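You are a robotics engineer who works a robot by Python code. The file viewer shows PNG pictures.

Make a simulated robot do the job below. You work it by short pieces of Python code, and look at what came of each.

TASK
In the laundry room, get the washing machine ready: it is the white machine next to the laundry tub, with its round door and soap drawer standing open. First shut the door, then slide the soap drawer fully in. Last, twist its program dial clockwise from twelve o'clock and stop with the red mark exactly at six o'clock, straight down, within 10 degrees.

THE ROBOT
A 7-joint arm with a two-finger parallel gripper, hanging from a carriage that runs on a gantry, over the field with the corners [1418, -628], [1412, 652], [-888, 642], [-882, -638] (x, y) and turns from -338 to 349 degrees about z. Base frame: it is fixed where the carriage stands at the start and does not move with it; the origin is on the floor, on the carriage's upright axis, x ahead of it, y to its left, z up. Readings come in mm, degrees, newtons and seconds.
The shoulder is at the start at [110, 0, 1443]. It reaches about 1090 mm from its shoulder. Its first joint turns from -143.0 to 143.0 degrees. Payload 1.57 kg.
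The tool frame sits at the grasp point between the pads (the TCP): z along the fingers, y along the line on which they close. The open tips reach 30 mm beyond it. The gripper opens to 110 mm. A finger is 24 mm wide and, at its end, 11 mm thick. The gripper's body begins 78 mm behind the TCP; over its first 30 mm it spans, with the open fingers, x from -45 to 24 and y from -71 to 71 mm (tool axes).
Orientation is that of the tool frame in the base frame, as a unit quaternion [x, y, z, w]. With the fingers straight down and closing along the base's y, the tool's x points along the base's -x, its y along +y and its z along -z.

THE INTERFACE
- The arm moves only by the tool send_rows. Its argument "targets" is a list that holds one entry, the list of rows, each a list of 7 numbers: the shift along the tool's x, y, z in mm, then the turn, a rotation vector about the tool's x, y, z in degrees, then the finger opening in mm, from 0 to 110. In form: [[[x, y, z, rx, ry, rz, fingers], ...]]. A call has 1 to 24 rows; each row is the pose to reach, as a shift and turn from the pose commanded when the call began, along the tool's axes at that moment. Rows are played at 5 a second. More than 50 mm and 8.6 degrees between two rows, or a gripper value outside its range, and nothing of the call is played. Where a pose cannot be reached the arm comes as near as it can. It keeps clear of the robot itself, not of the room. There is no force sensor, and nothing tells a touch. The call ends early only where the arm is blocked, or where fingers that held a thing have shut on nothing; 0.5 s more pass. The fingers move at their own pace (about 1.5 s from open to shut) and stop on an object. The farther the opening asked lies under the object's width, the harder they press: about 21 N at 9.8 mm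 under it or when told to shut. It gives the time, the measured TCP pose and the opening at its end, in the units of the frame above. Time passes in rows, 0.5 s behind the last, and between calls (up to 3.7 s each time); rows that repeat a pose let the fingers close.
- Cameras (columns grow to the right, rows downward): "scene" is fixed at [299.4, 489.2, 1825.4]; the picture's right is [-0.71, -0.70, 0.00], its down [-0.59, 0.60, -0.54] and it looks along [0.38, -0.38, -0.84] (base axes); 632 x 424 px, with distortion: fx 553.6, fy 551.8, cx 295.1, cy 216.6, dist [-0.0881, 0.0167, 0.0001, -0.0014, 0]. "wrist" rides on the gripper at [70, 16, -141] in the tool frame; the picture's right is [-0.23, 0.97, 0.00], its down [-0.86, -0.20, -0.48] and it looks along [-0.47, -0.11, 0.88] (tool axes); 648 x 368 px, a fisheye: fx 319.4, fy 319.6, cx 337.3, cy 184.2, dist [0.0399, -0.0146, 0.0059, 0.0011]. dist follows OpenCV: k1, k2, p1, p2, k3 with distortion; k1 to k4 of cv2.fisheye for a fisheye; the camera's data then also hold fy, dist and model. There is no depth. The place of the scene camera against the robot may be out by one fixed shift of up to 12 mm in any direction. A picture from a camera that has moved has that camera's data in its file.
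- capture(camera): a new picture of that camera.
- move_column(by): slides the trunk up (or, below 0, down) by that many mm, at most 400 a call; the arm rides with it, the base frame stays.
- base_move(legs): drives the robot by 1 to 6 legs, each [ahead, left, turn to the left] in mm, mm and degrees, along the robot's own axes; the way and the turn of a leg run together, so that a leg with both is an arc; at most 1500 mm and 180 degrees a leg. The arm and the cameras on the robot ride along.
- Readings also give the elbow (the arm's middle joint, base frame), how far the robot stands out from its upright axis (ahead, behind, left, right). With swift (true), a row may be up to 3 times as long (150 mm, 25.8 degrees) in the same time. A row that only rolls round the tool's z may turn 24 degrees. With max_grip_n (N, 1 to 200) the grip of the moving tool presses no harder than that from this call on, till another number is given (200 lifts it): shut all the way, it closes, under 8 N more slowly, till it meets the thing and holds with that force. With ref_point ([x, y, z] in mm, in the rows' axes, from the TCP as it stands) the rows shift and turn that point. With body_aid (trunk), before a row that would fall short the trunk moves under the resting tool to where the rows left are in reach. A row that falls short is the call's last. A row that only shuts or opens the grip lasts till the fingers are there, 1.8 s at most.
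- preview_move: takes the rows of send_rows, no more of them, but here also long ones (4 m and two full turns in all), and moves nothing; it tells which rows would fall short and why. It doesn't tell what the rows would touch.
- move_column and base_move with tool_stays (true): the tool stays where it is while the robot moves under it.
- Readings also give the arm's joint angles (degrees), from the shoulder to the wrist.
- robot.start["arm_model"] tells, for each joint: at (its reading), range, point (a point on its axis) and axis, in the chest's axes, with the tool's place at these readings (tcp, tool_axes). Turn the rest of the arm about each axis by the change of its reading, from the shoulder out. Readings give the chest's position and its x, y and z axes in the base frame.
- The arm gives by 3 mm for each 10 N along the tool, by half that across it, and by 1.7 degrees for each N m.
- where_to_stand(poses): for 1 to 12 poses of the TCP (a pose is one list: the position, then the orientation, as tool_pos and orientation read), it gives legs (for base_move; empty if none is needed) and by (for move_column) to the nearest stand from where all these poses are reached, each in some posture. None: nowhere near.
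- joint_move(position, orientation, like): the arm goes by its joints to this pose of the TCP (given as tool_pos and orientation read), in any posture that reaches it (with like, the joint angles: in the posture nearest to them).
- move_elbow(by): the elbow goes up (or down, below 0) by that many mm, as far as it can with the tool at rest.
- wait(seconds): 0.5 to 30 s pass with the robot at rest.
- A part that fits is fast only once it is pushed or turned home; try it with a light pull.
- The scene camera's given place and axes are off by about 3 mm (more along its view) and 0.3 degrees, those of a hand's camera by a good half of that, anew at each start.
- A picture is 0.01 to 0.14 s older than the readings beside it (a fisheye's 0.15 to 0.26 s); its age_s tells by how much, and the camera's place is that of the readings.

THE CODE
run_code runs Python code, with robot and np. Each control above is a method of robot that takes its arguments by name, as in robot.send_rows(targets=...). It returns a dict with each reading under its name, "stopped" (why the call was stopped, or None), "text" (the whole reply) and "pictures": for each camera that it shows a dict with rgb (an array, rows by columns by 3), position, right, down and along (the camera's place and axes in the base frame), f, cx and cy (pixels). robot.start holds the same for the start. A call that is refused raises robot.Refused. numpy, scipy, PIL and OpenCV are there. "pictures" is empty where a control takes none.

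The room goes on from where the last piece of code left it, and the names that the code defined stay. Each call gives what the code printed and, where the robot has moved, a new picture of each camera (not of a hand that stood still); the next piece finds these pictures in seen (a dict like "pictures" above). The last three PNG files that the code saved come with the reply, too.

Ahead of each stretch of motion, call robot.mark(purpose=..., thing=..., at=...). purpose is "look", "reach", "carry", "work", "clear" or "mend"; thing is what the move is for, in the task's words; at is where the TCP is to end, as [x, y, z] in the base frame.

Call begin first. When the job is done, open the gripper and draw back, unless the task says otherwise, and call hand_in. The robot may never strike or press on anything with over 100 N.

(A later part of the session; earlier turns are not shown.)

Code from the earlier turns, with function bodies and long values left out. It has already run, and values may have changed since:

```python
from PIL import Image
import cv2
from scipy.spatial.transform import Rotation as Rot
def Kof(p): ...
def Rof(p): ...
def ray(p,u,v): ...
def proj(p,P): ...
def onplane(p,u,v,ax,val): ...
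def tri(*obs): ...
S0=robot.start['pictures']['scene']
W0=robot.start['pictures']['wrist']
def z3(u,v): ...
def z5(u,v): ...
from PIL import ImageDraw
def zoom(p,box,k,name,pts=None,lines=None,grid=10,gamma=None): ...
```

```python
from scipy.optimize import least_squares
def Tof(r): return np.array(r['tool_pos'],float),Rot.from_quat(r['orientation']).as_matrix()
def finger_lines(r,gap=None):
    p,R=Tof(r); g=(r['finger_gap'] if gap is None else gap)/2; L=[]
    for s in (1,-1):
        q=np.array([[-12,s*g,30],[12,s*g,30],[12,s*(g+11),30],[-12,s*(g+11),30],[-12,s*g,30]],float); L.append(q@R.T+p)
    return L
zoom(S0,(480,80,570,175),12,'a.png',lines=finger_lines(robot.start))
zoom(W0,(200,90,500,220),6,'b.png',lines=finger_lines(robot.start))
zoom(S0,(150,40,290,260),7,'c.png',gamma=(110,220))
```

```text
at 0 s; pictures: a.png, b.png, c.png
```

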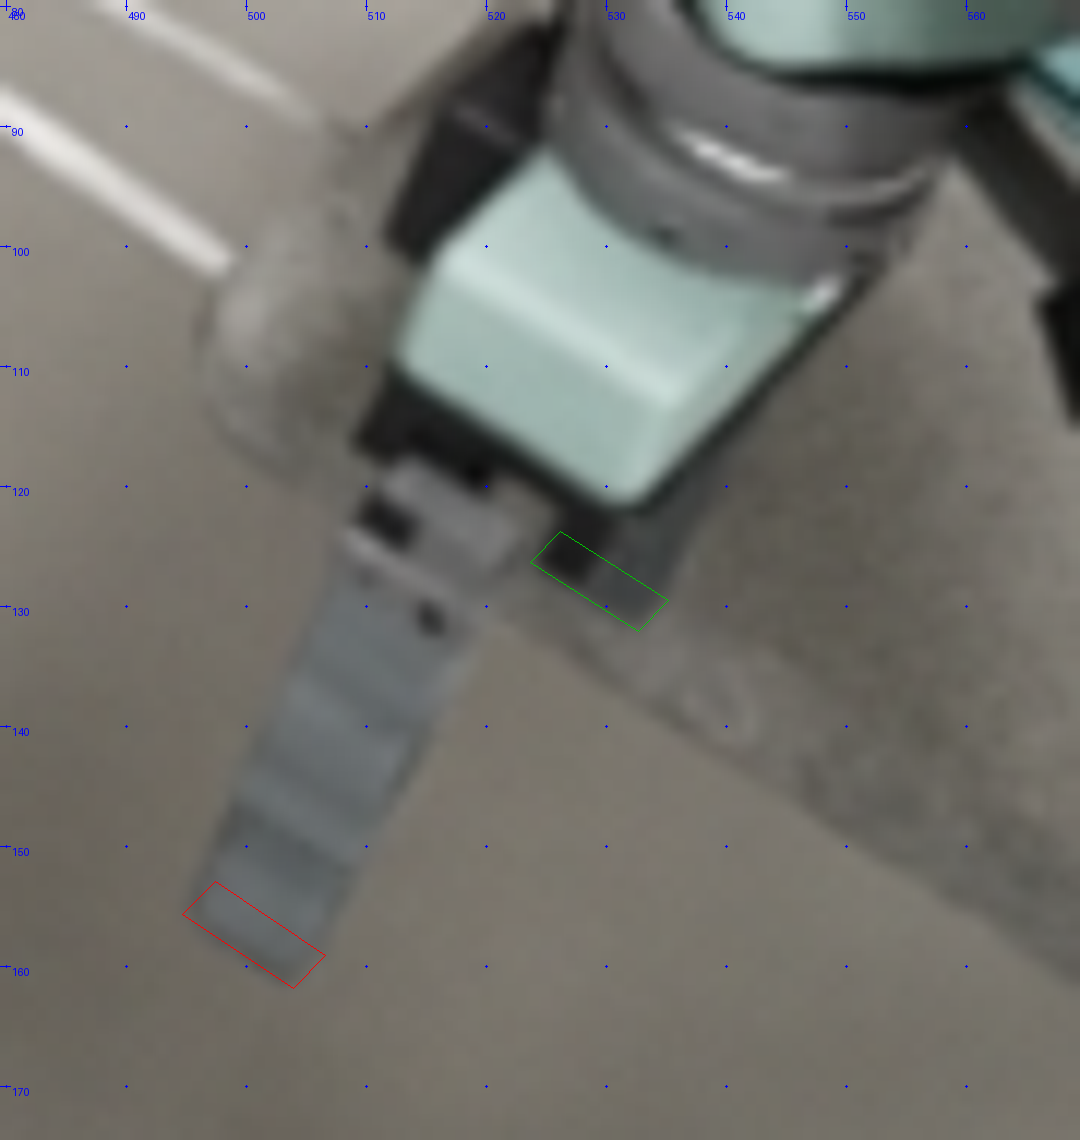

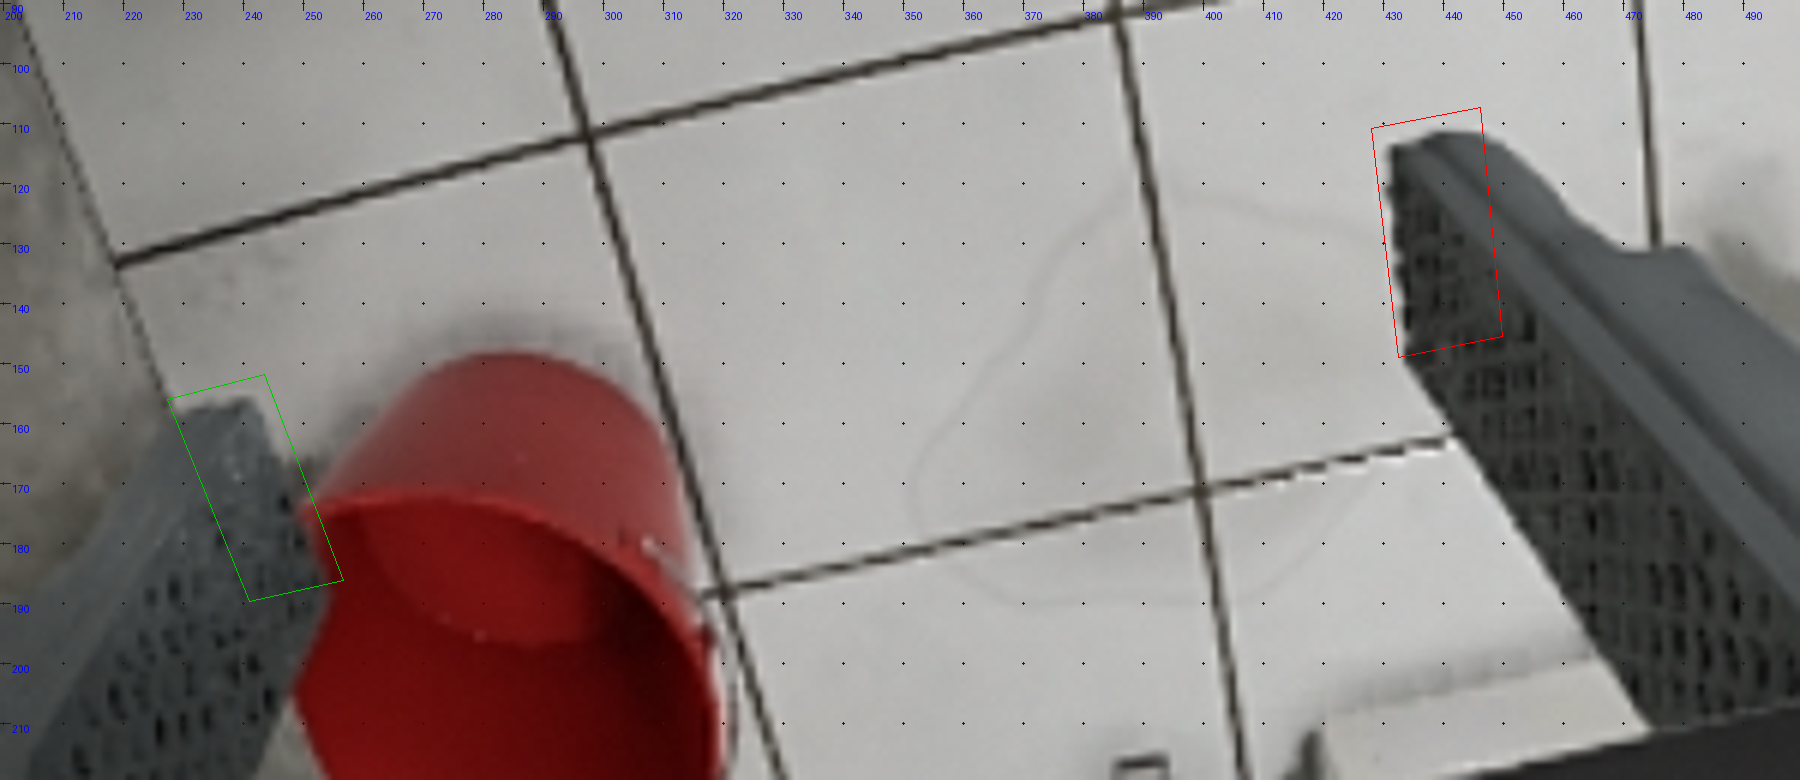

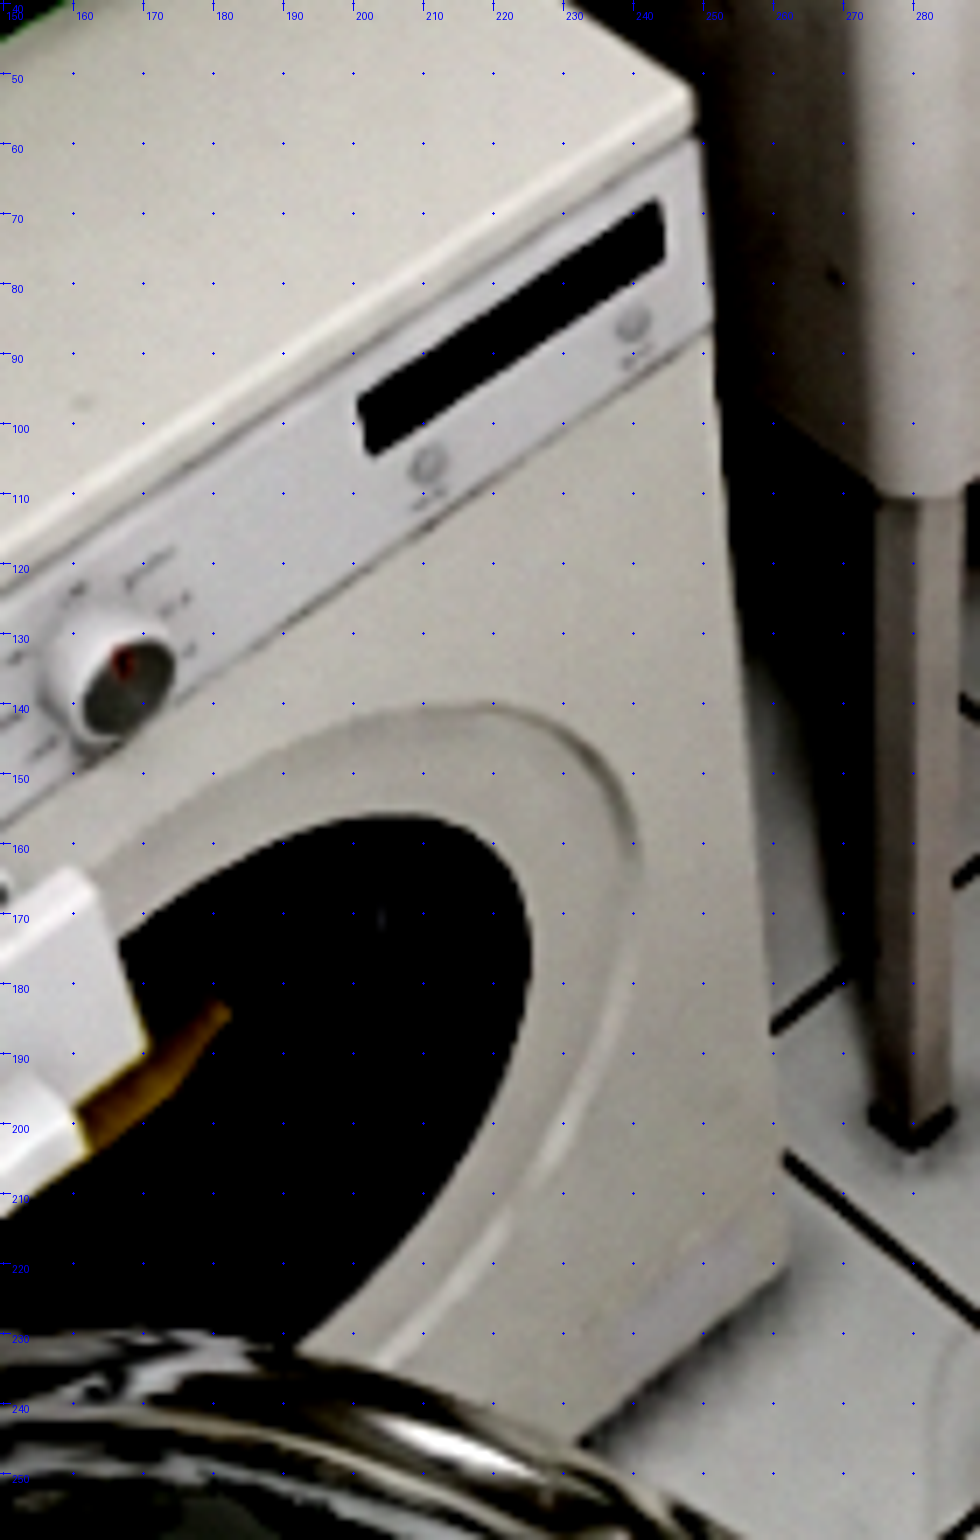

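```python
front=[(141.3,263),(143,257),(148,252.5),(158,250),(170,250.3),(190,254.5),(212,262),(230,270),(245,279.5),(255,288),(259.3,297),(258,304),(252,309),(240,311.3),(225,311),(210,308.5),(195,304),(180,298),(165,290),(152,280),(144,271)]
back=[(542,155),(544,150),(549,148.5),(560,153.5),(575,165),(590,182),(603,200),(612,217),(616.5,234),(615.5,244),(611,247),(604,244),(544,163)]
def doorframe(a): # a: opening angle; u from hinge to handle, n outward normal
    a=np.radians(a); return np.array([-np.sin(a),-np.cos(a),0]),np.array([-np.cos(a),np.sin(a),0])
def circres(p,pts,c,n,r):
    out=[]
    for q in pts:
        o,d=ray(p,*q); X=o+d*((c-o)@n)/(d@n); out.append(np.linalg.norm(X-c)-r)
    return out
def res(x,th):
    c=x[:3];u,n=doorframe(x[3])
    return np.r_[circres(S0,front,c,n,x[4]),circres(W0,back,c-th*n,n,x[5])]
for th in (25,35,45):
    f=least_squares(res,[950,190,440,60,165,165],args=(th,)); print(th,f.x,np.std(f.fun))
# opening & recess on the washer's front
op=[(167,174),(180,164.5),(195,157.5),(206,156),(217,158.5),(223.5,166),(225.5,177),(222,192),(212,210),(200,224),(192,232)]
rec=[(218,140),(230,144),(237,152),(240,162),(237,184),(228,203),(216,221),(204,234)]
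for X in (1185,1195,1205):
    for nm,pts in (('op',op),('rec',rec)):
        f=least_squares(lambda x:circres(S0,pts,np.array([X,x[0],x[1]]),np.array([1.,0,0]),x[2]),[60,440,160]);print(X,nm,f.x,np.std(f.fun))
AM=robot.start['arm_model']
def fk(q,full=False):
    R=np.eye(3);t=np.zeros(3);pts=[]
    for i in range(7):
        p=np.array(AM['point'][i]);pts.append(R@p+t)
        Ri=Rot.from_rotvec(np.array(AM['axis'][i])*np.radians(q[i]-AM['at'][i])).as_matrix()
        t=t+R@(p-Ri@p);R=R@Ri
    P=R@np.array(AM['tcp'])+t;RR=R@np.array(AM['tool_axes']).T
    return (P,RR,np.array(pts)) if full else (P,RR)
print(fk(np.zeros(7),True))
```

```text
25 [960.1 198.  433.6  60.6 171.7 178.1] 4.0915143984699
35 [950.9 199.7 445.9  60.7 170.1 176.1] 4.719690555442306
45 [942.1 201.4 457.8  60.9 168.8 174.1] 6.790917527893859
1185 op [ 65.6 462.4 165.5] 1.3241075099985258
1185 rec [ 65.8 457.2 226. ] 1.2333245284885772
1195 op [ 60.8 447.  167.4] 1.3390590401476545
1195 rec [ 61.  441.7 228.6] 1.2472509572204213
1205 op [ 56.  431.7 169.3] 1.3540105702966543
1205 rec [ 56.2 426.3 231.1] 1.2611773859521453
(array([ 146.3,  -37.4, -891.4]), array([[-1.,  0.,  0.],
       [ 0.,  1.,  0.],
       [-0.,  0., -1.]]), array([[ 110. ,    0. ,   85. ],
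       [ 160.3,    0. , -118.9],
       [ 160.3,  -37.4, -237.4],
       [ 251.4,  -37.4, -470.9],
       [ 251.4,  -37.4, -536.2],
       [ 146.3,  -37.4, -658.4],
       [ 146.2,  -37.4, -718.4]]))
at 0 s; pictures: none, as the robot has not moved
```

```python
RNG=np.array(AM['range'])
def Rtool(yaw=0,pitch=0,roll=0):
    # z along +x turned by yaw, tipped down by pitch; roll 0: camera on the right (-y)
    R0=np.array([[0,-1,0],[0,0,-1],[1,0,0]],float).T
    return Rot.from_euler('ZY',[yaw,pitch],degrees=True).as_matrix()@R0@Rot.from_euler('z',roll,degrees=True).as_matrix()
def ik(P,R,q0,chest,w=0.02):
    mid=RNG.mean(1);half=(RNG[:,1]-RNG[:,0])/2; sc=np.array([1,3,2,4,1,3,1.])
    def r(q):
        p,Rr=fk(q)
        return np.r_[p+chest-P,Rot.from_matrix(Rr@R.T).as_rotvec()*300,w*(q-q0)*sc,1.5*((q-mid)/half)**3]
    f=least_squares(r,np.clip(q0,RNG[:,0]+.01,RNG[:,1]-.01),bounds=(RNG[:,0],RNG[:,1])); return f.x,np.linalg.norm(f.fun[:6])
H=np.array([1168,296,0.]);Ld=235;dd=20.5
def door_tip(a,off=0,u0=149,z=567):
    u,n=doorframe(a); return H+u*(Ld+u0)+n*(dd+off)+[0,0,z]
def tcp_from_tip(tip,R): return tip-30*R[:,2]
def plan(dz):
    P=[]
    R=Rtool(-40,15);P.append(('high',tcp_from_tip(door_tip(61,70),R)-[0,0,dz],R))
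    P.append(('pre',tcp_from_tip(door_tip(61,70),R),R))
    for a in (61,30,0):
        R=Rtool(-40*a/61,15);P.append(('door%d'%a,tcp_from_tip(door_tip(a),R),R))
    P.append(('back',np.array([980,50,680.]),Rtool(0,8)))
    P.append(('drw0',np.array([1010,240,785.]),Rtool()));P.append(('drw1',np.array([1165,240,785.]),Rtool()))
    P.append(('dial0',np.array([1090,61,765.]),Rtool()))
    for ro in (0,90,180):P.append(('dial',np.array([1158,61,765.]),Rtool(0,0,ro)))
    return P
for bx,by,dz in [(200,200,-300),(250,250,-300),(200,250,-380),(280,200,-250)]:
    print(bx,by,dz);q=np.array(AM['at'])
    for n,P,R in plan(dz):
        ch=np.array([bx,by,1358.4+(0 if n=='high' else dz)])
        q,e=ik(P,R,q,ch);print('  ',n,P,q,round(e,1),'elbow',fk(q,True)[2][3]+ch)
poses=[list(P)+list(Rot.from_matrix(R).as_quat()) for n,P,R in plan(0)[1:]]
print(robot.where_to_stand(poses=[[float(v) for v in p] for p in poses])['text'])
```

```text
200 200 -300
   high [766.1 207.6 874.8] [-58.4  -2.8   4.5  30.2 -70.9 -35.9 -18.7] 0.0 elbow [420.1 237.6 880.8]
   pre [766.1 207.6 574.8] [-50.1  -1.   -3.8  29.2 -83.1 -30.9 -23.7] 0.0 elbow [394.1 290.  585.2]
   door61 [800.  146.4 574.8] [-35.   -0.3  -5.5  29.3 -79.4 -26.3 -30.7] 0.0 elbow [417.5 283.9 590.4]
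   door30 [931.  -16.5 574.8] [ -9.7   1.7  16.1  27.  -16.4 -17.4 -41. ] 0.0 elbow [504.3  68.8 633. ]
   door0 [1118.5  -88.   574.8] [  16.9   15.4    6.1   12.3   40.8  -10.2 -126.8] 100.1 elbow [632.7  11.5 765. ]
   back [980.  50. 680.] [  22.1    7.2   -2.6   28.3   23.   -19.  -111. ] 0.0 elbow [548.   85.8 646.1]
   drw0 [1010.  240.  785.] [  -0.2    8.8  -13.4   30.7  -14.1  -19.2 -106.7] 0.0 elbow [587.6 269.2 687.8]
   drw1 [1165.  240.  785.] [-20.   18.9   6.9  12.4 -21.1  -6.8 -62.4] 15.3 elbow [707.5 245.4 826.7]
   dial0 [1090.   61.  765.] [-23.7  20.1  18.8   3.  -32.4   6.  -41.1] 0.0 elbow [711.3 180.1 868.8]
   dial [1158.   61.  765.] [  0.1  20.4   0.9   7.  -44.    0.1 -45.2] 31.1 elbow [712.6 154.4 850.4]
   dial [1158.   61.  765.] [  0.1  20.4   0.9   7.  -43.9   0.1  44.7] 31.1 elbow [712.6 154.4 850.4]
   dial [1158.   61.  765.] [ 4.4 18.1  6.1 13.6 30.8 -7.6 68. ] 33.7 elbow [687.7  84.5 811.8]
250 250 -300
   high [766.1 207.6 874.8] [-57.2  -5.7   0.1  32.9 -78.9 -34.2 -22.1] 0.0 elbow [409.9 257.6 876.3]
   pre [766.1 207.6 574.8] [-49.   -4.   -7.3  32.2 -87.5 -28.9 -27.7] 0.0 elbow [388.4 314.9 583.5]
   door61 [800.  146.4 574.8] [-32.4  -3.3  -6.5  32.8 -77.3 -25.  -37.5] 0.0 elbow [419.6 306.  583. ]
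   door30 [931.  -16.5 574.8] [ -3.3  -0.5  20.   28.7 -10.2 -16.9 -38.4] 0.0 elbow [504.5  70.7 639.8]
   door0 [1118.5  -88.   574.8] [  25.3   15.     6.4   11.5   57.9  -11.6 -145.6] 88.2 elbow [646.5  15.8 758.5]
   back [980.  50. 680.] [  32.4    5.9   -2.4   29.6   33.9  -20.9 -117.2] 0.0 elbow [557.  104.1 633.1]
   drw0 [1010.  240.  785.] [   7.2    6.3  -15.4   34.4   -3.6  -22.5 -117.7] 0.0 elbow [608.2 301.8 667.3]
   drw1 [1165.  240.  785.] [  2.4  14.8  -5.3  20.7  -8.3 -12.4 -90.9] 0.0 elbow [719.1 240.5 755.1]
   dial0 [1090.   61.  765.] [  17.3   11.9    5.1   24.2   33.9  -14.9 -106.6] 0.0 elbow [649.8  77.3 710.4]
   dial [1158.   61.  765.] [  13.8   16.5    6.3   15.    52.    -9.4 -130.2] 15.9 elbow [700.8  75.2 783.4]
   dial [1158.   61.  765.] [ 13.8  16.5   6.3  15.   52.2  -9.4 -40.4] 15.9 elbow [700.7  75.  783.5]
   dial [1158.   61.  765.] [13.8 16.5  6.3 15.  52.2 -9.4 49.6] 15.9 elbow [700.8  75.1 783.5]
200 250 -380
   high [766.1 207.6 954.8] [-50.8  -1.9   5.1  35.6 -73.3 -36.4 -43.6] 0.0 elbow [438.4 282.5 883.9]
   pre [766.1 207.6 574.8] [-44.9   0.3  -3.9  35.4 -81.7 -30.9 -53.2] 0.0 elbow [418.2 349.3 511. ]
   door61 [800.  146.4 574.8] [-28.4   1.3  -5.4  35.7 -70.3 -27.7 -62.6] 0.0 elbow [452.1 334.1 518.7]
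   door30 [931.  -16.5 574.8] [ 12.8   5.8   8.2  30.7   2.5 -21.9 -75.5] 0.0 elbow [521.  96. 560.]
   door0 [1118.5  -88.   574.8] [  21.5   17.8    7.    11.2   49.7  -12.1 -135.5] 90.0 elbow [630.8  22.6 727.3]
   back [980.  50. 680.] [  25.5   10.     0.3   29.7   27.4  -23.3 -103.4] 0.0 elbow [568.6  82.3 600.6]
   drw0 [1010.  240.  785.] [  0.2  11.6  -6.8  33.2  -7.7 -25.7 -99.5] 0.0 elbow [632.6 266.1 628. ]
   drw1 [1165.  240.  785.] [ -7.9  20.6   3.6  15.   -2.8 -10.7 -84.2] 0.1 elbow [717.3 238.9 774.2]
   dial0 [1090.   61.  765.] [  12.    16.4    7.7   21.3   33.4  -15.4 -103.6] 0.0 elbow [651.3  75.7 704.3]
   dial [1158.   61.  765.] [  10.4   20.8    6.3   12.6   41.5   -9.9 -121.9] 30.0 elbow [687.1  90.9 780.5]
   dial [1158.   61.  765.] [ 10.4  20.8   6.3  12.6  41.6  -9.9 -32. ] 30.1 elbow [687.1  90.9 780.6]
   dial [1158.   61.  765.] [10.4 20.8  6.3 12.6 41.6 -9.9 58. ] 30.0 elbow [687.1  90.9 780.6]
280 200 -250
   high [766.1 207.6 824.8] [-66.   -5.5  -3.   29.  -82.8 -35.1  -6. ] 0.0 elbow [417.4 229.5 877.3]
   pre [766.1 207.6 574.8] [-56.2  -4.3  -9.5  27.8 -93.7 -30.4  -7.1] 0.0 elbow [393.3 274.5 638.4]
   door61 [800.  146.4 574.8] [-40.7  -4.3  -9.3  28.2 -90.5 -25.6 -13.1] 0.0 elbow [413.7 269.5 637.9]
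   door30 [931.  -16.5 574.8] [-18.6  -4.7  18.   26.9 -35.1 -16.8 -13.5] 0.0 elbow [506.9  54.8 669.3]
   door0 [1118.5  -88.   574.8] [ 12.6  14.2   0.9   6.2 -59.9   3.9 -33.3] 62.2 elbow [726.9  78.8 791.6]
   back [980.  50. 680.] [  19.9    3.   -12.4   19.5 -137.5    5.3   21.6] 0.0 elbow [591.5 191.8 677.6]
   drw0 [1010.  240.  785.] [   9.5    2.3  -29.5   18.8 -161.2   -1.    12.8] 0.1 elbow [584.1 332.6 763.7]
   drw1 [1165.  240.  785.] [ -10.    12.9   -6.7   11.6 -111.9   -6.6   12.2] 0.1 elbow [720.  275.1 777.3]
   dial0 [1090.   61.  765.] [   4.1    8.7   -2.4   16.3 -121.2    0.8   27. ] 0.0 elbow [674.  161.5 713.7]
   dial [1158.   61.  765.] [  0.5  13.4  -0.6  12.4 -82.7  -0.1  -8.2] 0.0 elbow [737.  164.3 779.8]
   dial [1158.   61.  765.] [ 27.7  16.2 -17.1   8.8 -57.1   0.2  35.3] 0.0 elbow [738.7 123.1 852.5]
   dial [1158.   61.  765.] [ 28.6  18.8 -14.8   5.9 -30.    2.2 103.9] 0.0 elbow [750.7  91.5 887.1]
legs: [[225.0, 0.0, 0.0]]
by: -400.0
at 0 s; pictures: scene, wrist
```

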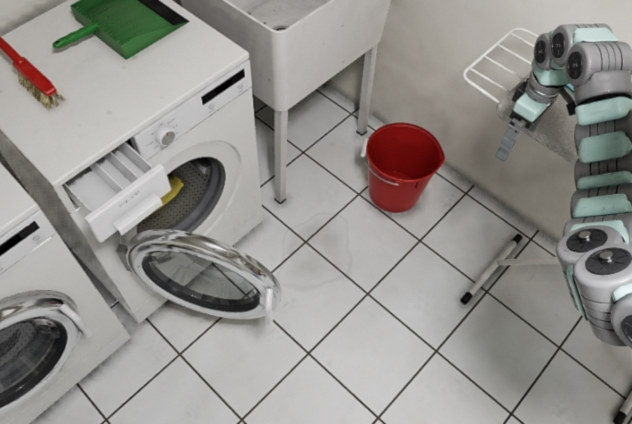

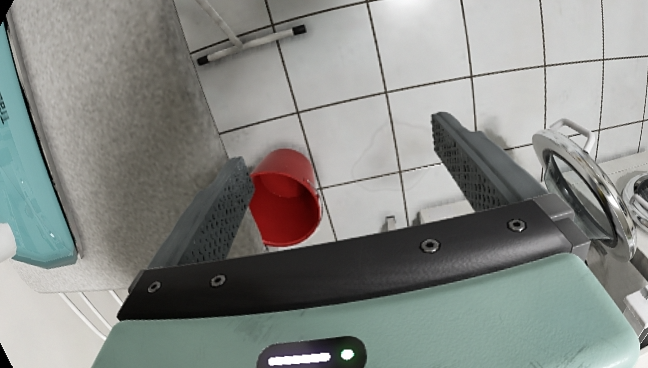

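```python
def rotm(ax,a): return Rot.from_rotvec(np.array(ax,float)*np.radians(a)).as_matrix()
CH=[(85,1,(0,-1,0)),(65.15,1,(0,-1,0)),(65.15,1,(0,-1,0)),(65.2,2,(-1,0,0)),(65.15,2,(-1,0,0)),(65.15,3,(0,-1,0)),(65.15,3,(0,-1,0)),(65.15,3,(0,-1,0)),(65.15,3,(0,-1,0)),(65.2,4,(0,0,-1)),(59.1,5,(0,-1,0)),(65.15,5,(0,-1,0)),(65.15,5,(0,-1,0)),(60,6,(0,0,-1))]
def _r(ax,a):
    a=np.radians(-a);c,s=np.cos(a),np.sin(a)
    if ax[0]: return np.array([[1,0,0],[0,c,-s],[0,s,c]])
    if ax[1]: return np.array([[c,0,s],[0,1,0],[-s,0,c]])
    return np.array([[c,-s,0],[s,c,0],[0,0,1]])
def fk(q,full=False):
    p=np.array([110,0,85.]);R=_r((0,0,-1),q[0]);pts=[p]
    for l,j,ax in CH:
        p=p-l*R[:,2];pts.append(p);R=R@_r(ax,q[j])
    p=p-173*R[:,2];R=R@np.diag([-1.,1,-1])
    return (p,R,np.array(pts)) if full else (p,R)
P,R,pts=fk(AM['at'],True);print(P,R.round(3).tolist(),pts[[3,5,9,10,13,14]])
for bx,by,dz in [(200,100,-350),(250,150,-300),(230,150,-400),(280,100,-250)]:
    print(bx,by,dz);q=np.array(AM['at'])
    for n,P,R in plan(dz):
        ch=np.array([bx,by,1358.4+(0 if n=='high' else dz)])
        q,e=ik(P,R,q,ch);print('  ',n,P,q,round(e,1),'elbow',fk(q,True)[2][9]+ch)
```

```text
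[ 506.8 -417.3 -429.3] [[-1.0, 0.0, 0.001], [0.0, 1.0, -0.0], [-0.001, -0.0, -1.0]] [[ 160.1   -4.2 -119. ]
 [ 241.6  -48.7 -201.6]
 [ 343.2 -277.7 -191.7]
 [ 386.9 -315.  -161. ]
 [ 506.6 -417.2 -196.3]
 [ 506.7 -417.2 -256.3]]
200 100 -350
   high [766.1 207.6 924.8] [-66.    0.1  11.2  27.2 -58.1 -38.8 -12.6] 0.0 elbow [441.8 204.8 942.2]
   pre [766.1 207.6 574.8] [-56.8   1.2   0.9  26.6 -76.3 -33.9 -17.9] 0.0 elbow [407.4 237.3 583.8]
   door61 [800.  146.4 574.8] [-42.4   0.4  -2.2  27.5 -77.4 -29.  -22.6] 0.0 elbow [413.9 216.  582.2]
   door30 [931.  -16.5 574.8] [ -7.9   0.5  12.9  26.8 -22.6 -15.7 -41.1] 0.0 elbow [475.4  32.3 597.2]
   door0 [1118.5  -88.   574.8] [  20.9   15.    -0.6   10.1   60.3   -7.3 -154.7] 0.2 elbow [650.9 -23.3 668.7]
   back [980.  50. 680.] [  14.     3.2   -9.7   28.2   10.4  -14.8 -118. ] 0.0 elbow [526.2 113.8 622.7]
   drw0 [1010.  240.  785.] [ -7.6   7.  -16.7  26.5 -33.2 -11.4 -94.3] 0.0 elbow [550.1 248.1 677.7]
   drw1 [1165.  240.  785.] [ -6.6  16.6  -5.9  14.2 -46.9  -7.1 -53. ] 0.0 elbow [688.5 198.1 729.5]
   dial0 [1090.   61.  765.] [ -4.   10.2   8.8  21.9  10.4  -9.5 -84.1] 0.0 elbow [622.1  51.6 673.8]
   dial [1158.   61.  765.] [ -5.2  14.7   7.4  15.8  16.9  -6.  -95.6] 0.0 elbow [678.2  66.7 706.9]
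   dial [1158.   61.  765.] [ 11.2  14.7  -5.7  15.9   9.7  -6.4 -17.3] 0.0 elbow [679.2  79.4 705.7]
   dial [1158.   61.  765.] [ 24.4  14.5 -15.7  14.5   5.   -5.6  63. ] 0.0 elbow [677.2  85.8 716.1]
250 150 -300
   high [766.1 207.6 874.8] [-65.4  -3.7   6.8  28.3 -64.8 -37.6  -6.6] 0.0 elbow [435.4 203.3 916.2]
   pre [766.1 207.6 574.8] [-56.2  -2.8  -2.2  27.7 -80.7 -32.5 -10.9] 0.0 elbow [399.4 236.8 612.6]
   door61 [800.  146.4 574.8] [-40.7  -3.7  -3.1  28.4 -79.  -27.3 -15.1] 0.0 elbow [405.5 217.5 612.4]
   door30 [931.  -16.5 574.8] [ -5.7  -2.5  18.   25.9 -24.2 -12.6 -26.6] 0.0 elbow [469.9  35.9 640.8]
   door0 [1118.5  -88.   574.8] [  26.5   13.3    0.2   10.    76.3   -8.8 -172. ] 2.8 elbow [660.6  -1.9 689.5]
   back [980.  50. 680.] [  21.5    0.5   -6.    28.4   29.   -13.9 -128.1] 0.0 elbow [523.5 129.3 642. ]
   drw0 [1010.  240.  785.] [  -4.1    2.6  -18.    29.   -15.4  -10.3 -112.7] 0.0 elbow [545.1 277.8 694.6]
   drw1 [1165.  240.  785.] [  5.5  11.7 -12.9  17.6 -33.   -5.8 -79.4] 0.0 elbow [684.6 229.5 729.5]
   dial0 [1090.   61.  765.] [  5.    7.    7.   23.5  23.8  -8.4 -98.6] 0.0 elbow [617.6  73.1 684.8]
   dial [1158.   61.  765.] [  -0.1   11.2    8.4   17.9   33.3   -5.6 -108.1] 0.0 elbow [677.2  78.  713.1]
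   dial [1158.   61.  765.] [ 21.2  11.1  -9.1  17.9  29.6  -7.3 -43.1] 0.0 elbow [681.9 109.4 713.2]
   dial [1158.   61.  765.] [ 38.2  10.2 -21.5  15.8  28.3  -7.4  26.8] 0.0 elbow [682.2 124.8 732.7]
230 150 -400
   high [766.1 207.6 974.8] [-59.8  -2.3   8.1  32.1 -68.1 -38.6 -26.3] 0.0 elbow [441.5 226.9 945.7]
   pre [766.1 207.6 574.8] [-54.1  -1.3  -3.   31.5 -84.1 -32.6 -31.1] 0.0 elbow [403.5 268.8 543.6]
   door61 [800.  146.4 574.8] [-38.8  -2.   -6.2  32.3 -80.9 -27.2 -36.6] 0.0 elbow [412.6 256.1 546.1]
   door30 [931.  -16.5 574.8] [  7.3  -0.1   9.9  30.5  -8.1 -16.9 -62.5] 0.0 elbow [485.1  68.7 556.1]
   door0 [1118.5  -88.   574.8] [  24.2   13.6    1.4   14.5   49.2  -11.6 -138.6] 0.1 elbow [656.5  -5.8 623.5]
   back [980.  50. 680.] [  16.9    3.3   -1.1   31.3   19.6  -18.6 -106. ] 0.0 elbow [545.6  94.8 583. ]
   drw0 [1010.  240.  785.] [-11.9   6.6  -5.7  31.3 -19.3 -18.  -89.6] 0.0 elbow [589.3 238.8 626. ]
   drw1 [1165.  240.  785.] [ -6.2  14.7  -3.4  19.8 -19.7 -11.4 -78.5] 0.0 elbow [705.2 218.5 679.3]
   dial0 [1090.   61.  765.] [  7.8  10.    4.5  25.4  18.6 -13.9 -96. ] 0.0 elbow [643.4  74.6 636.9]
   dial [1158.   61.  765.] [   5.    13.9    4.6   19.9   21.1  -10.7 -101.2] 0.0 elbow [694.8  80.7 665.4]
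   dial [1158.   61.  765.] [ 19.6  13.7  -9.3  19.7  12.6 -11.2 -24.4] 0.0 elbow [697.4 105.  668.1]
   dial [1158.   61.  765.] [ 30.8  13.3 -19.   18.3   7.  -10.7  55.8] 0.0 elbow [695.1 118.3 680.5]
280 100 -250
   high [766.1 207.6 824.8] [-73.6  -1.6   3.6  24.4 -67.5 -38.2   3.8] 0.0 elbow [446.4 193.7 902.9]
   pre [766.1 207.6 574.8] [-61.5  -1.   -4.8  23.7 -84.5 -33.6   1.2] 0.0 elbow [412.8 219.3 653.9]
   door61 [800.  146.4 574.8] [-47.8  -2.6  -5.7  24.9 -86.2 -28.8  -2.5] 0.0 elbow [416.8 193.5 652.2]
   door30 [931.  -16.5 574.8] [-16.3  -4.3  14.9  24.9 -43.1 -13.8 -10.5] 0.0 elbow [476.2  12.4 667.9]
   door0 [1118.5  -88.   574.8] [ -0.3  10.5  12.9   8.8 -60.1   7.  -13.3] 0.0 elbow [661.9 -21.5 713.4]
   back [980.  50. 680.] [-10.3  -3.1  21.9  27.  -19.2  -8.6 -26.7] 0.0 elbow [507.7 -23.9 708.7]
   drw0 [1010.  240.  785.] [-34.3   0.7  15.2  28.2 -37.9 -16.7 -28.6] 0.0 elbow [580.4 108.4 713.3]
   drw1 [1165.  240.  785.] [-32.4  10.   12.4  17.2 -45.7  -8.5 -24.8] 0.0 elbow [693.1 165.2 750.5]
   dial0 [1090.   61.  765.] [-17.5   3.1  21.6  22.6 -19.8  -6.6 -28.4] 0.0 elbow [612.    4.1 734.2]
   dial [1158.   61.  765.] [-21.4   7.6  19.7  17.  -19.1  -3.1 -35.4] 0.0 elbow [672.5  35.8 747.1]
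   dial [1158.   61.  765.] [-3.9  8.6  6.9 18.8 11.2 -3.8  1.4] 0.0 elbow [673.6  60.1 727.6]
   dial [1158.   61.  765.] [16.5  8.5 -9.4 18.6 30.5 -5.2 43.4] 0.0 elbow [676.4  98.2 729.7]
at 0 s; pictures: none, as the robot has not moved
```

```python
for z in (780,810,840,870,900):
    print(z,onplane(S0,545,146,2,z),onplane(S0,498,112,2,z),onplane(W0,218,133,2,z),onplane(W0,175,3,2,z))
```

```text
780 [ 472.9 -576.9  780. ] [ 622.  -589.9  780. ] [ 508.2 -540.   780. ] [ 374.2 -538.9  780. ]
810 [ 467.9 -546.3  810. ] [ 612.7 -558.9  810. ] [ 500.8 -525.6  810. ] [ 380.7 -524.7  810. ]
840 [ 462.9 -515.7  840. ] [ 603.5 -527.9  840. ] [ 493.5 -511.3  840. ] [ 387.2 -510.4  840. ]
870 [ 457.9 -485.2  870. ] [ 594.2 -497.   870. ] [ 486.2 -496.9  870. ] [ 393.8 -496.2  870. ]
900 [ 452.9 -454.6  900. ] [ 584.9 -466.   900. ] [ 478.9 -482.6  900. ] [ 400.3 -482.   900. ]
at 0 s; pictures: none, as the robot has not moved
```

```python
from scipy.spatial.transform import Slerp
def show(r):
    print({k:r[k] for k in ('stopped','time_s','tool_pos','orientation','finger_gap','joint angles','elbow','chest position','robot x, y, heading') if k in r})
def to_rows(P0,R0,poses):
    rows=[]
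    for P,R,g in poses:
        rows.append([float(v) for v in np.r_[R0.T@(P-P0),Rot.from_matrix(R0.T@R).as_rotvec(degrees=True),g]])
    return rows
def steps(P0,R0,poses):
    out=[];a,b=P0,R0
    for P,R,g in poses:
        out.append((np.linalg.norm(P-a),np.degrees(Rot.from_matrix(b.T@R).magnitude())));a,b=P,R
    return np.array(out)
def ease(n,k=0.25):
    # trapezoid speed profile
    t=(np.arange(n)+.5)/n; v=np.minimum(1,np.minimum(t,1-t)/k); return np.cumsum(v)/v.sum()
def bez(ctrl,R0,R1,g0,g1,n,k=0.2):
    ctrl=[np.array(c,float) for c in ctrl]
    def B(t):
        c=ctrl
        while len(c)>1:c=[(1-t)*a+t*b for a,b in zip(c,c[1:])]
        return c[0]
    ts=np.linspace(0,1,200);pp=np.array([B(t) for t in ts]);s=np.r_[0,np.cumsum(np.linalg.norm(np.diff(pp,axis=0),axis=1))]+ts*1e-6;s/=s[-1]
    sl=Slerp([0,1],Rot.from_matrix([R0,R1]))
    return [(B(np.interp(e,s,ts)),sl(min(e,1)).as_matrix(),g0+(g1-g0)*min(e,1)) for e in ease(n,k)]
Rpre=Rtool(-38,18);Ppre=tcp_from_tip(door_tip(61,75),Rpre)
robot.mark(purpose='reach',thing='washing machine door',at=[float(v) for v in Ppre])
r=robot.base_move(legs=[[240,140,0]]);show(r)
P0,R0=Tof(r)
path=bez([P0,Ppre+[0,0,380]],R0,Rpre,110,0,20);print(steps(P0,R0,path).max(0))
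print(robot.preview_move(targets=[to_rows(P0,R0,path)])['text'])
q=np.array(r['joint angles']);ch=np.array(r['chest position'])
for P,R,g in path[1::2]:
    q,e=ik(P,R,q,ch,w=.1);print(P,q,round(e,1))
```

```text
{'stopped': None, 'time_s': 2.0, 'tool_pos': [740.5, -284.5, 928.6], 'orientation': [0.004, 1.0, 0.0, 0.0], 'finger_gap': 110.2, 'joint angles': [4.8, 15.3, 35.0, 14.2, 48.0, -39.3, -40.5], 'elbow': [578.3, -141.8, 1164.7], 'chest position': [236.8, 136.5, 1358.1], 'robot x, y, heading': [235.6, 140.3, -0.5]}
[31.   5.4]
would fall short: row 9, 10, 11, 12, 13, 14, 15, 16, 17, 18, 19, 20 (row 9: joint 3, 4, 6 at its end (1 is at the shoulder); short by 31.0 mm and 6.0 degrees; another posture of the arm reaches the last pose; with body_aid the robot looks for a place from which the rows are in reach)
[ 741.2 -269.   929.5] [  7.3  13.1  36.   16.7  56.2 -39.  -34.2] 3.9
[ 743.4 -222.6  932.1] [ 16.6  10.   36.   24.1  67.6 -38.7 -18.5] 0.3
[ 746.2 -160.6  935.5] [ 24.    8.   35.9  31.3  70.7 -37.8  -4.4] 0.2
[749.1 -98.7 939. ] [ 26.5   6.7  35.3  37.   67.4 -38.1   6.6] 0.2
[751.9 -36.8 942.4] [ 12.1   4.9  36.   37.   55.8 -39.   10.2] 38.3
[754.8  25.1 945.9] [ -4.1   0.9  36.   37.   34.2 -39.   13.2] 60.5
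[757.6  87.1 949.4] [-35.1  -2.8   1.   37.  -58.8 -37.5 -38.2] 4.3
[760.5 149.  952.8] [-49.   -2.9   1.8  34.9 -67.4 -36.8 -32.5] 0.1
[762.6 195.4 955.4] [-57.3  -2.3   2.1  32.7 -73.  -36.3 -29.2] 0.1
[763.4 210.9 956.3] [-59.4  -1.9   1.7  31.9 -75.3 -35.8 -28.4] 0.0
at 2 s; pictures: scene, wrist
```

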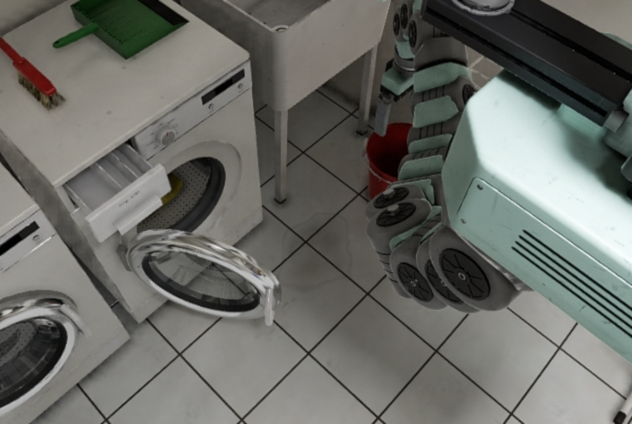

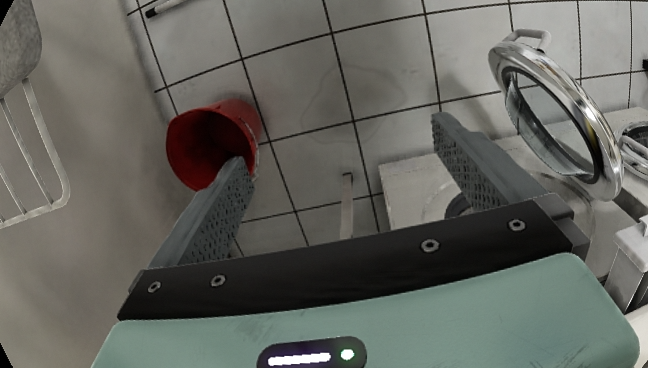

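```python
W1=seen['wrist'];S1=seen['scene'];r1=r
q0=np.array(r['joint angles'])
qt,e=ik(Ppre+[0,0,380],Rpre,np.array([-59,-2,6,31,-70,-36,-25.]),ch);print(qt,e)
for t in np.linspace(0,1,11):
    P,R,pts=fk(q0+(qt-q0)*t,True);print(P+ch,R[:,2].round(2).tolist(),(pts+ch)[:,2].min().round())
zoom(W1,(470,15,648,320),5,'a.png')
zoom(W1,(360,130,500,250),9,'b.png')
```

```text
[-55.3  -1.4  -5.6  31.5 -85.4 -31.9 -30.9] 0.008755458699096783
[ 745.3 -280.2  929. ] [0.0, 0.0, -1.0] 1102.0
[ 785.9 -242.7  891.9] [-0.1, -0.18, -0.98] 1061.0
[ 828.2 -195.2  867. ] [-0.1, -0.36, -0.93] 1027.0
[ 867.7 -134.7  852.4] [-0.01, -0.52, -0.86] 1001.0
[897.2 -62.6 846.9] [0.13, -0.61, -0.78] 982.0
[911.1  15.1 849.9] [0.29, -0.66, -0.7] 971.0
[906.5  89.8 860.9] [0.44, -0.65, -0.62] 968.0
[884.7 152.1 878.8] [0.57, -0.62, -0.54] 960.0
[850.  195.  901.9] [0.66, -0.59, -0.46] 949.0
[807.9 214.6 928.2] [0.72, -0.58, -0.38] 944.0
[763.4 210.9 956.3] [0.75, -0.59, -0.31] 944.0
at 2 s; pictures: a.png, b.png
```

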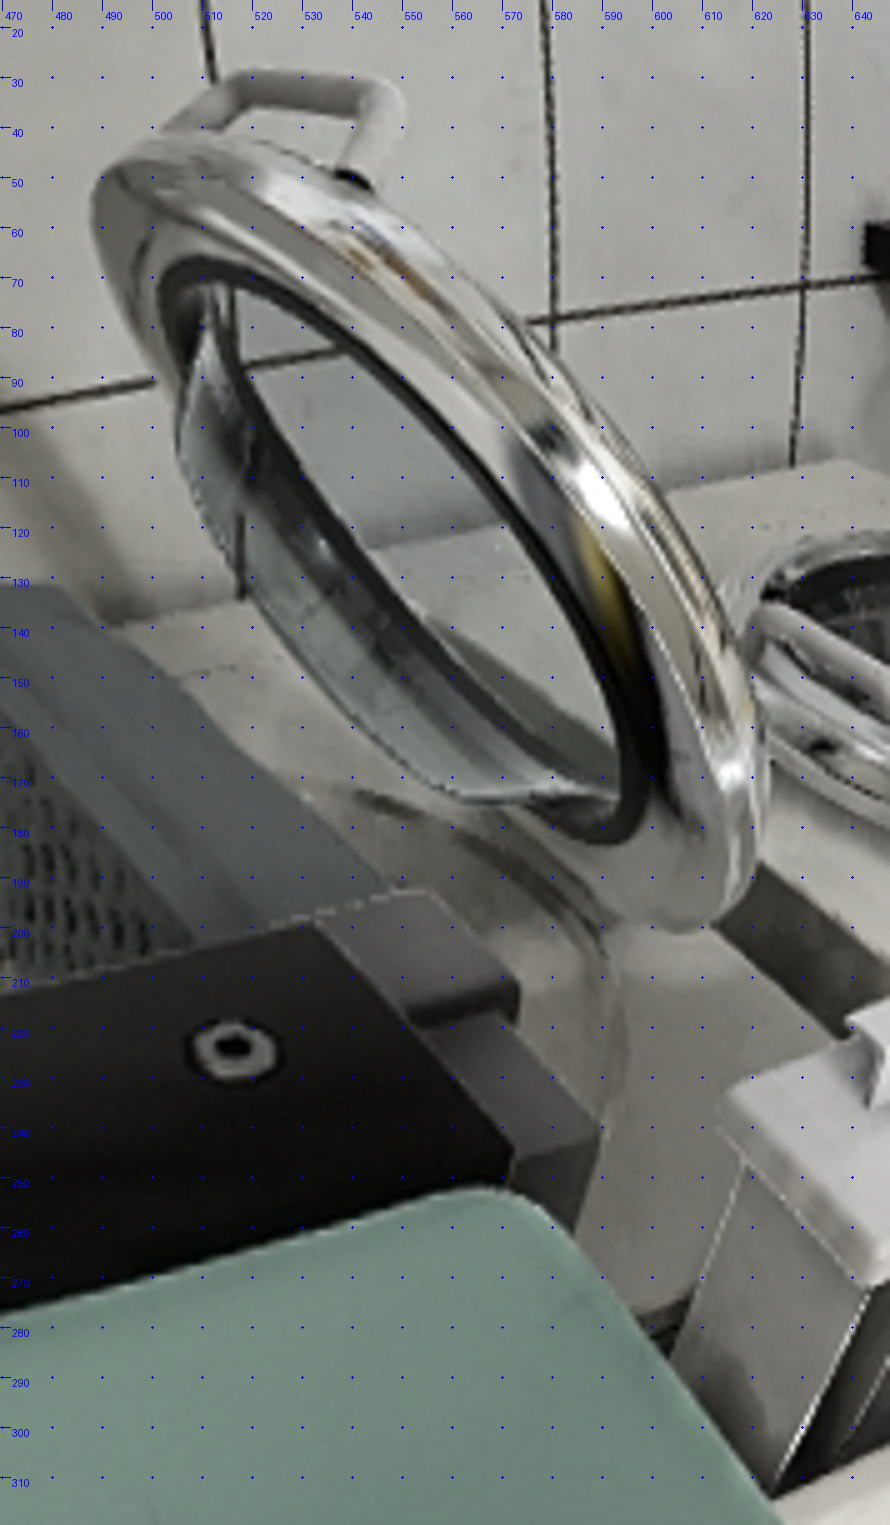

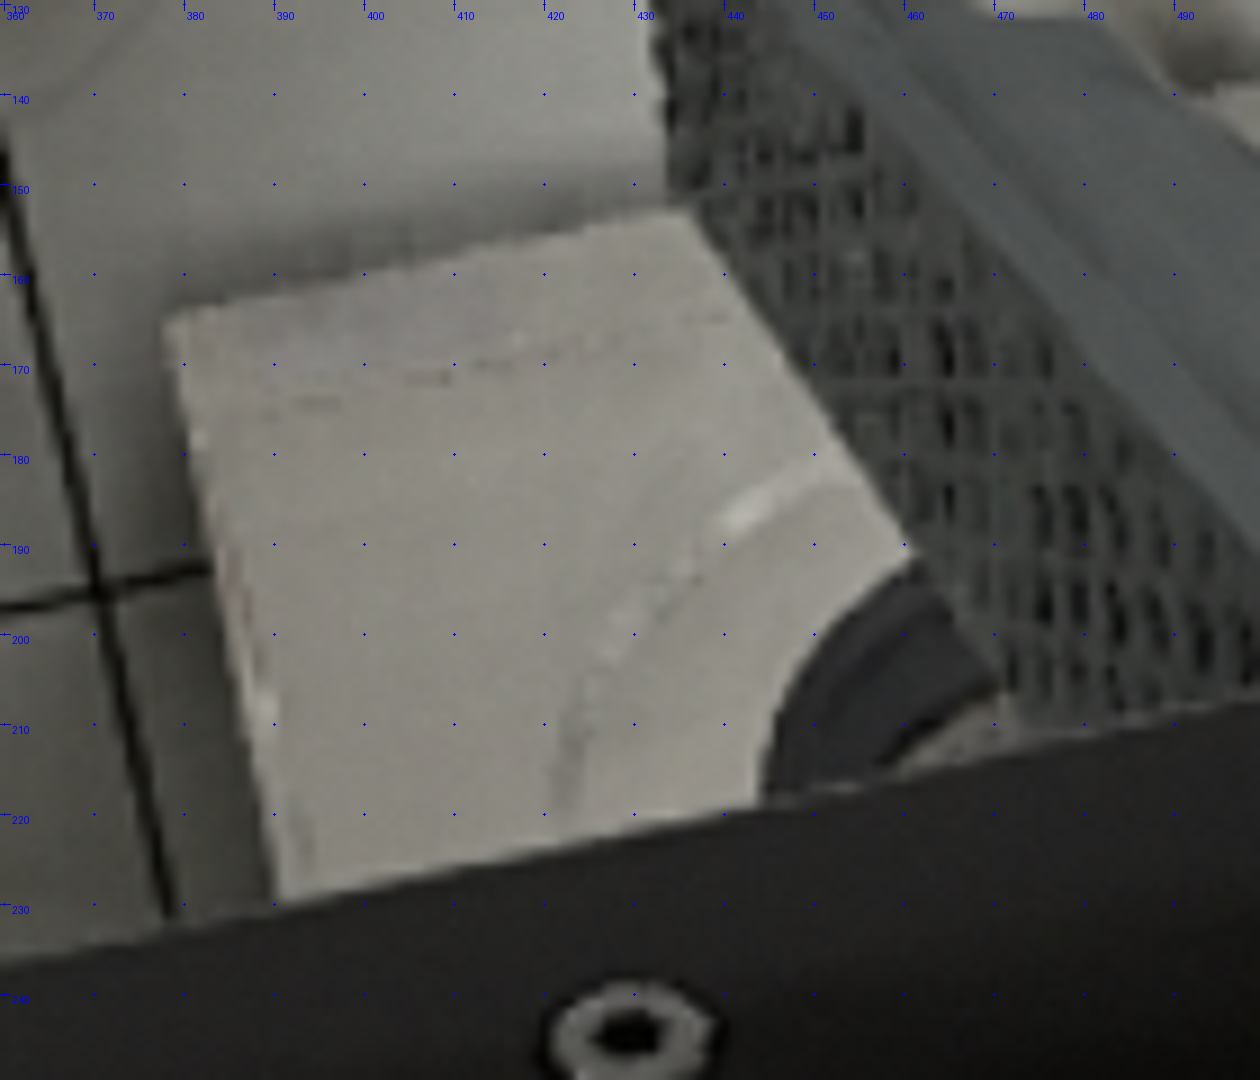

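```python
print('attach',tri((S0,269,289),(W0,585,151),(W1,540,50)))
print('bar top',tri((S0,268,306),(W0,591,135),(W1,546,35)))
print('bar bot',tri((S0,268,322),(W0,563,121),(W1,518,32)))
print('drawer BR',tri((S0,171,189),(W0,624.5,296),(W1,615,232)))
print('washer BR',tri((S0,262,220),(W0,419,210),(W1,378,165)))
qt=[-59,-2,2,32,-75,-35.5,-28]
r=robot.joint_move(position=[float(v) for v in Ppre+[0,0,380]],orientation=[float(v) for v in Rot.from_matrix(Rpre).as_quat()],like=qt);show(r);r2=r
```

```text
attach (array([776.5,  98.3, 516.8]), [3.0, 0.5, 3.4])
bar top (array([750.4, 128.3, 498. ]), [3.0, 0.8, 2.5])
bar bot (array([755.2, 129.5, 381.4]), [3.6, 1.2, 4.1])
drawer BR (array([1061.1,  145.6,  731.6]), [1.8, 2.1, 3.3])
washer BR (array([1194.2, -238.7,    8. ]), [3.7, 0.7, 4.3])
{'stopped': None, 'time_s': 5.5, 'tool_pos': [762.7, 210.7, 955.8], 'orientation': [-0.354, 0.729, -0.526, 0.259], 'finger_gap': 110.2, 'joint angles': [-58.4, -1.7, -1.2, 31.8, -79.2, -34.3, -29.8], 'elbow': [409.5, 246.2, 939.4], 'chest position': [236.5, 136.2, 1357.0], 'robot x, y, heading': [236.1, 140.5, -0.5]}
at 6 s; pictures: scene, wrist
```

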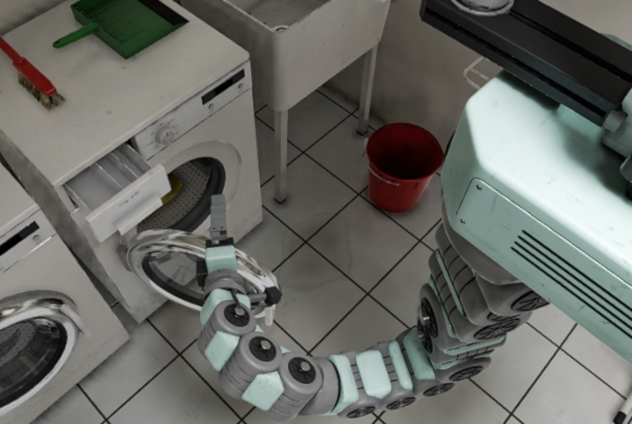

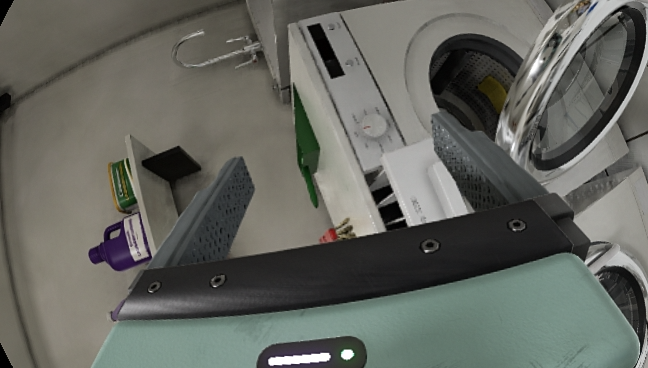

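```python
W2=seen['wrist'];S2=seen['scene']
zoom(W2,(280,0,460,240),7,'a.png')
def circ(c,u,r,n=73): 
    t=np.linspace(0,2*np.pi,n); return np.array(c)+r*(np.outer(np.cos(t),u)+np.outer(np.sin(t),[0,0,1]))
u,n=doorframe(60.7);c=np.array([953,199,442.])
zoom(W2,(400,0,648,210),7,'b.png',lines=[circ(c,u,170),circ([1195,61,447],[0,1,0],167.4),circ([1195,61,442],[0,1,0],228.6)])
zoom(S2,(190,180,290,320),9,'c.png',lines=finger_lines(r2))
```

```text
at 6 s; pictures: a.png, b.png, c.png
```

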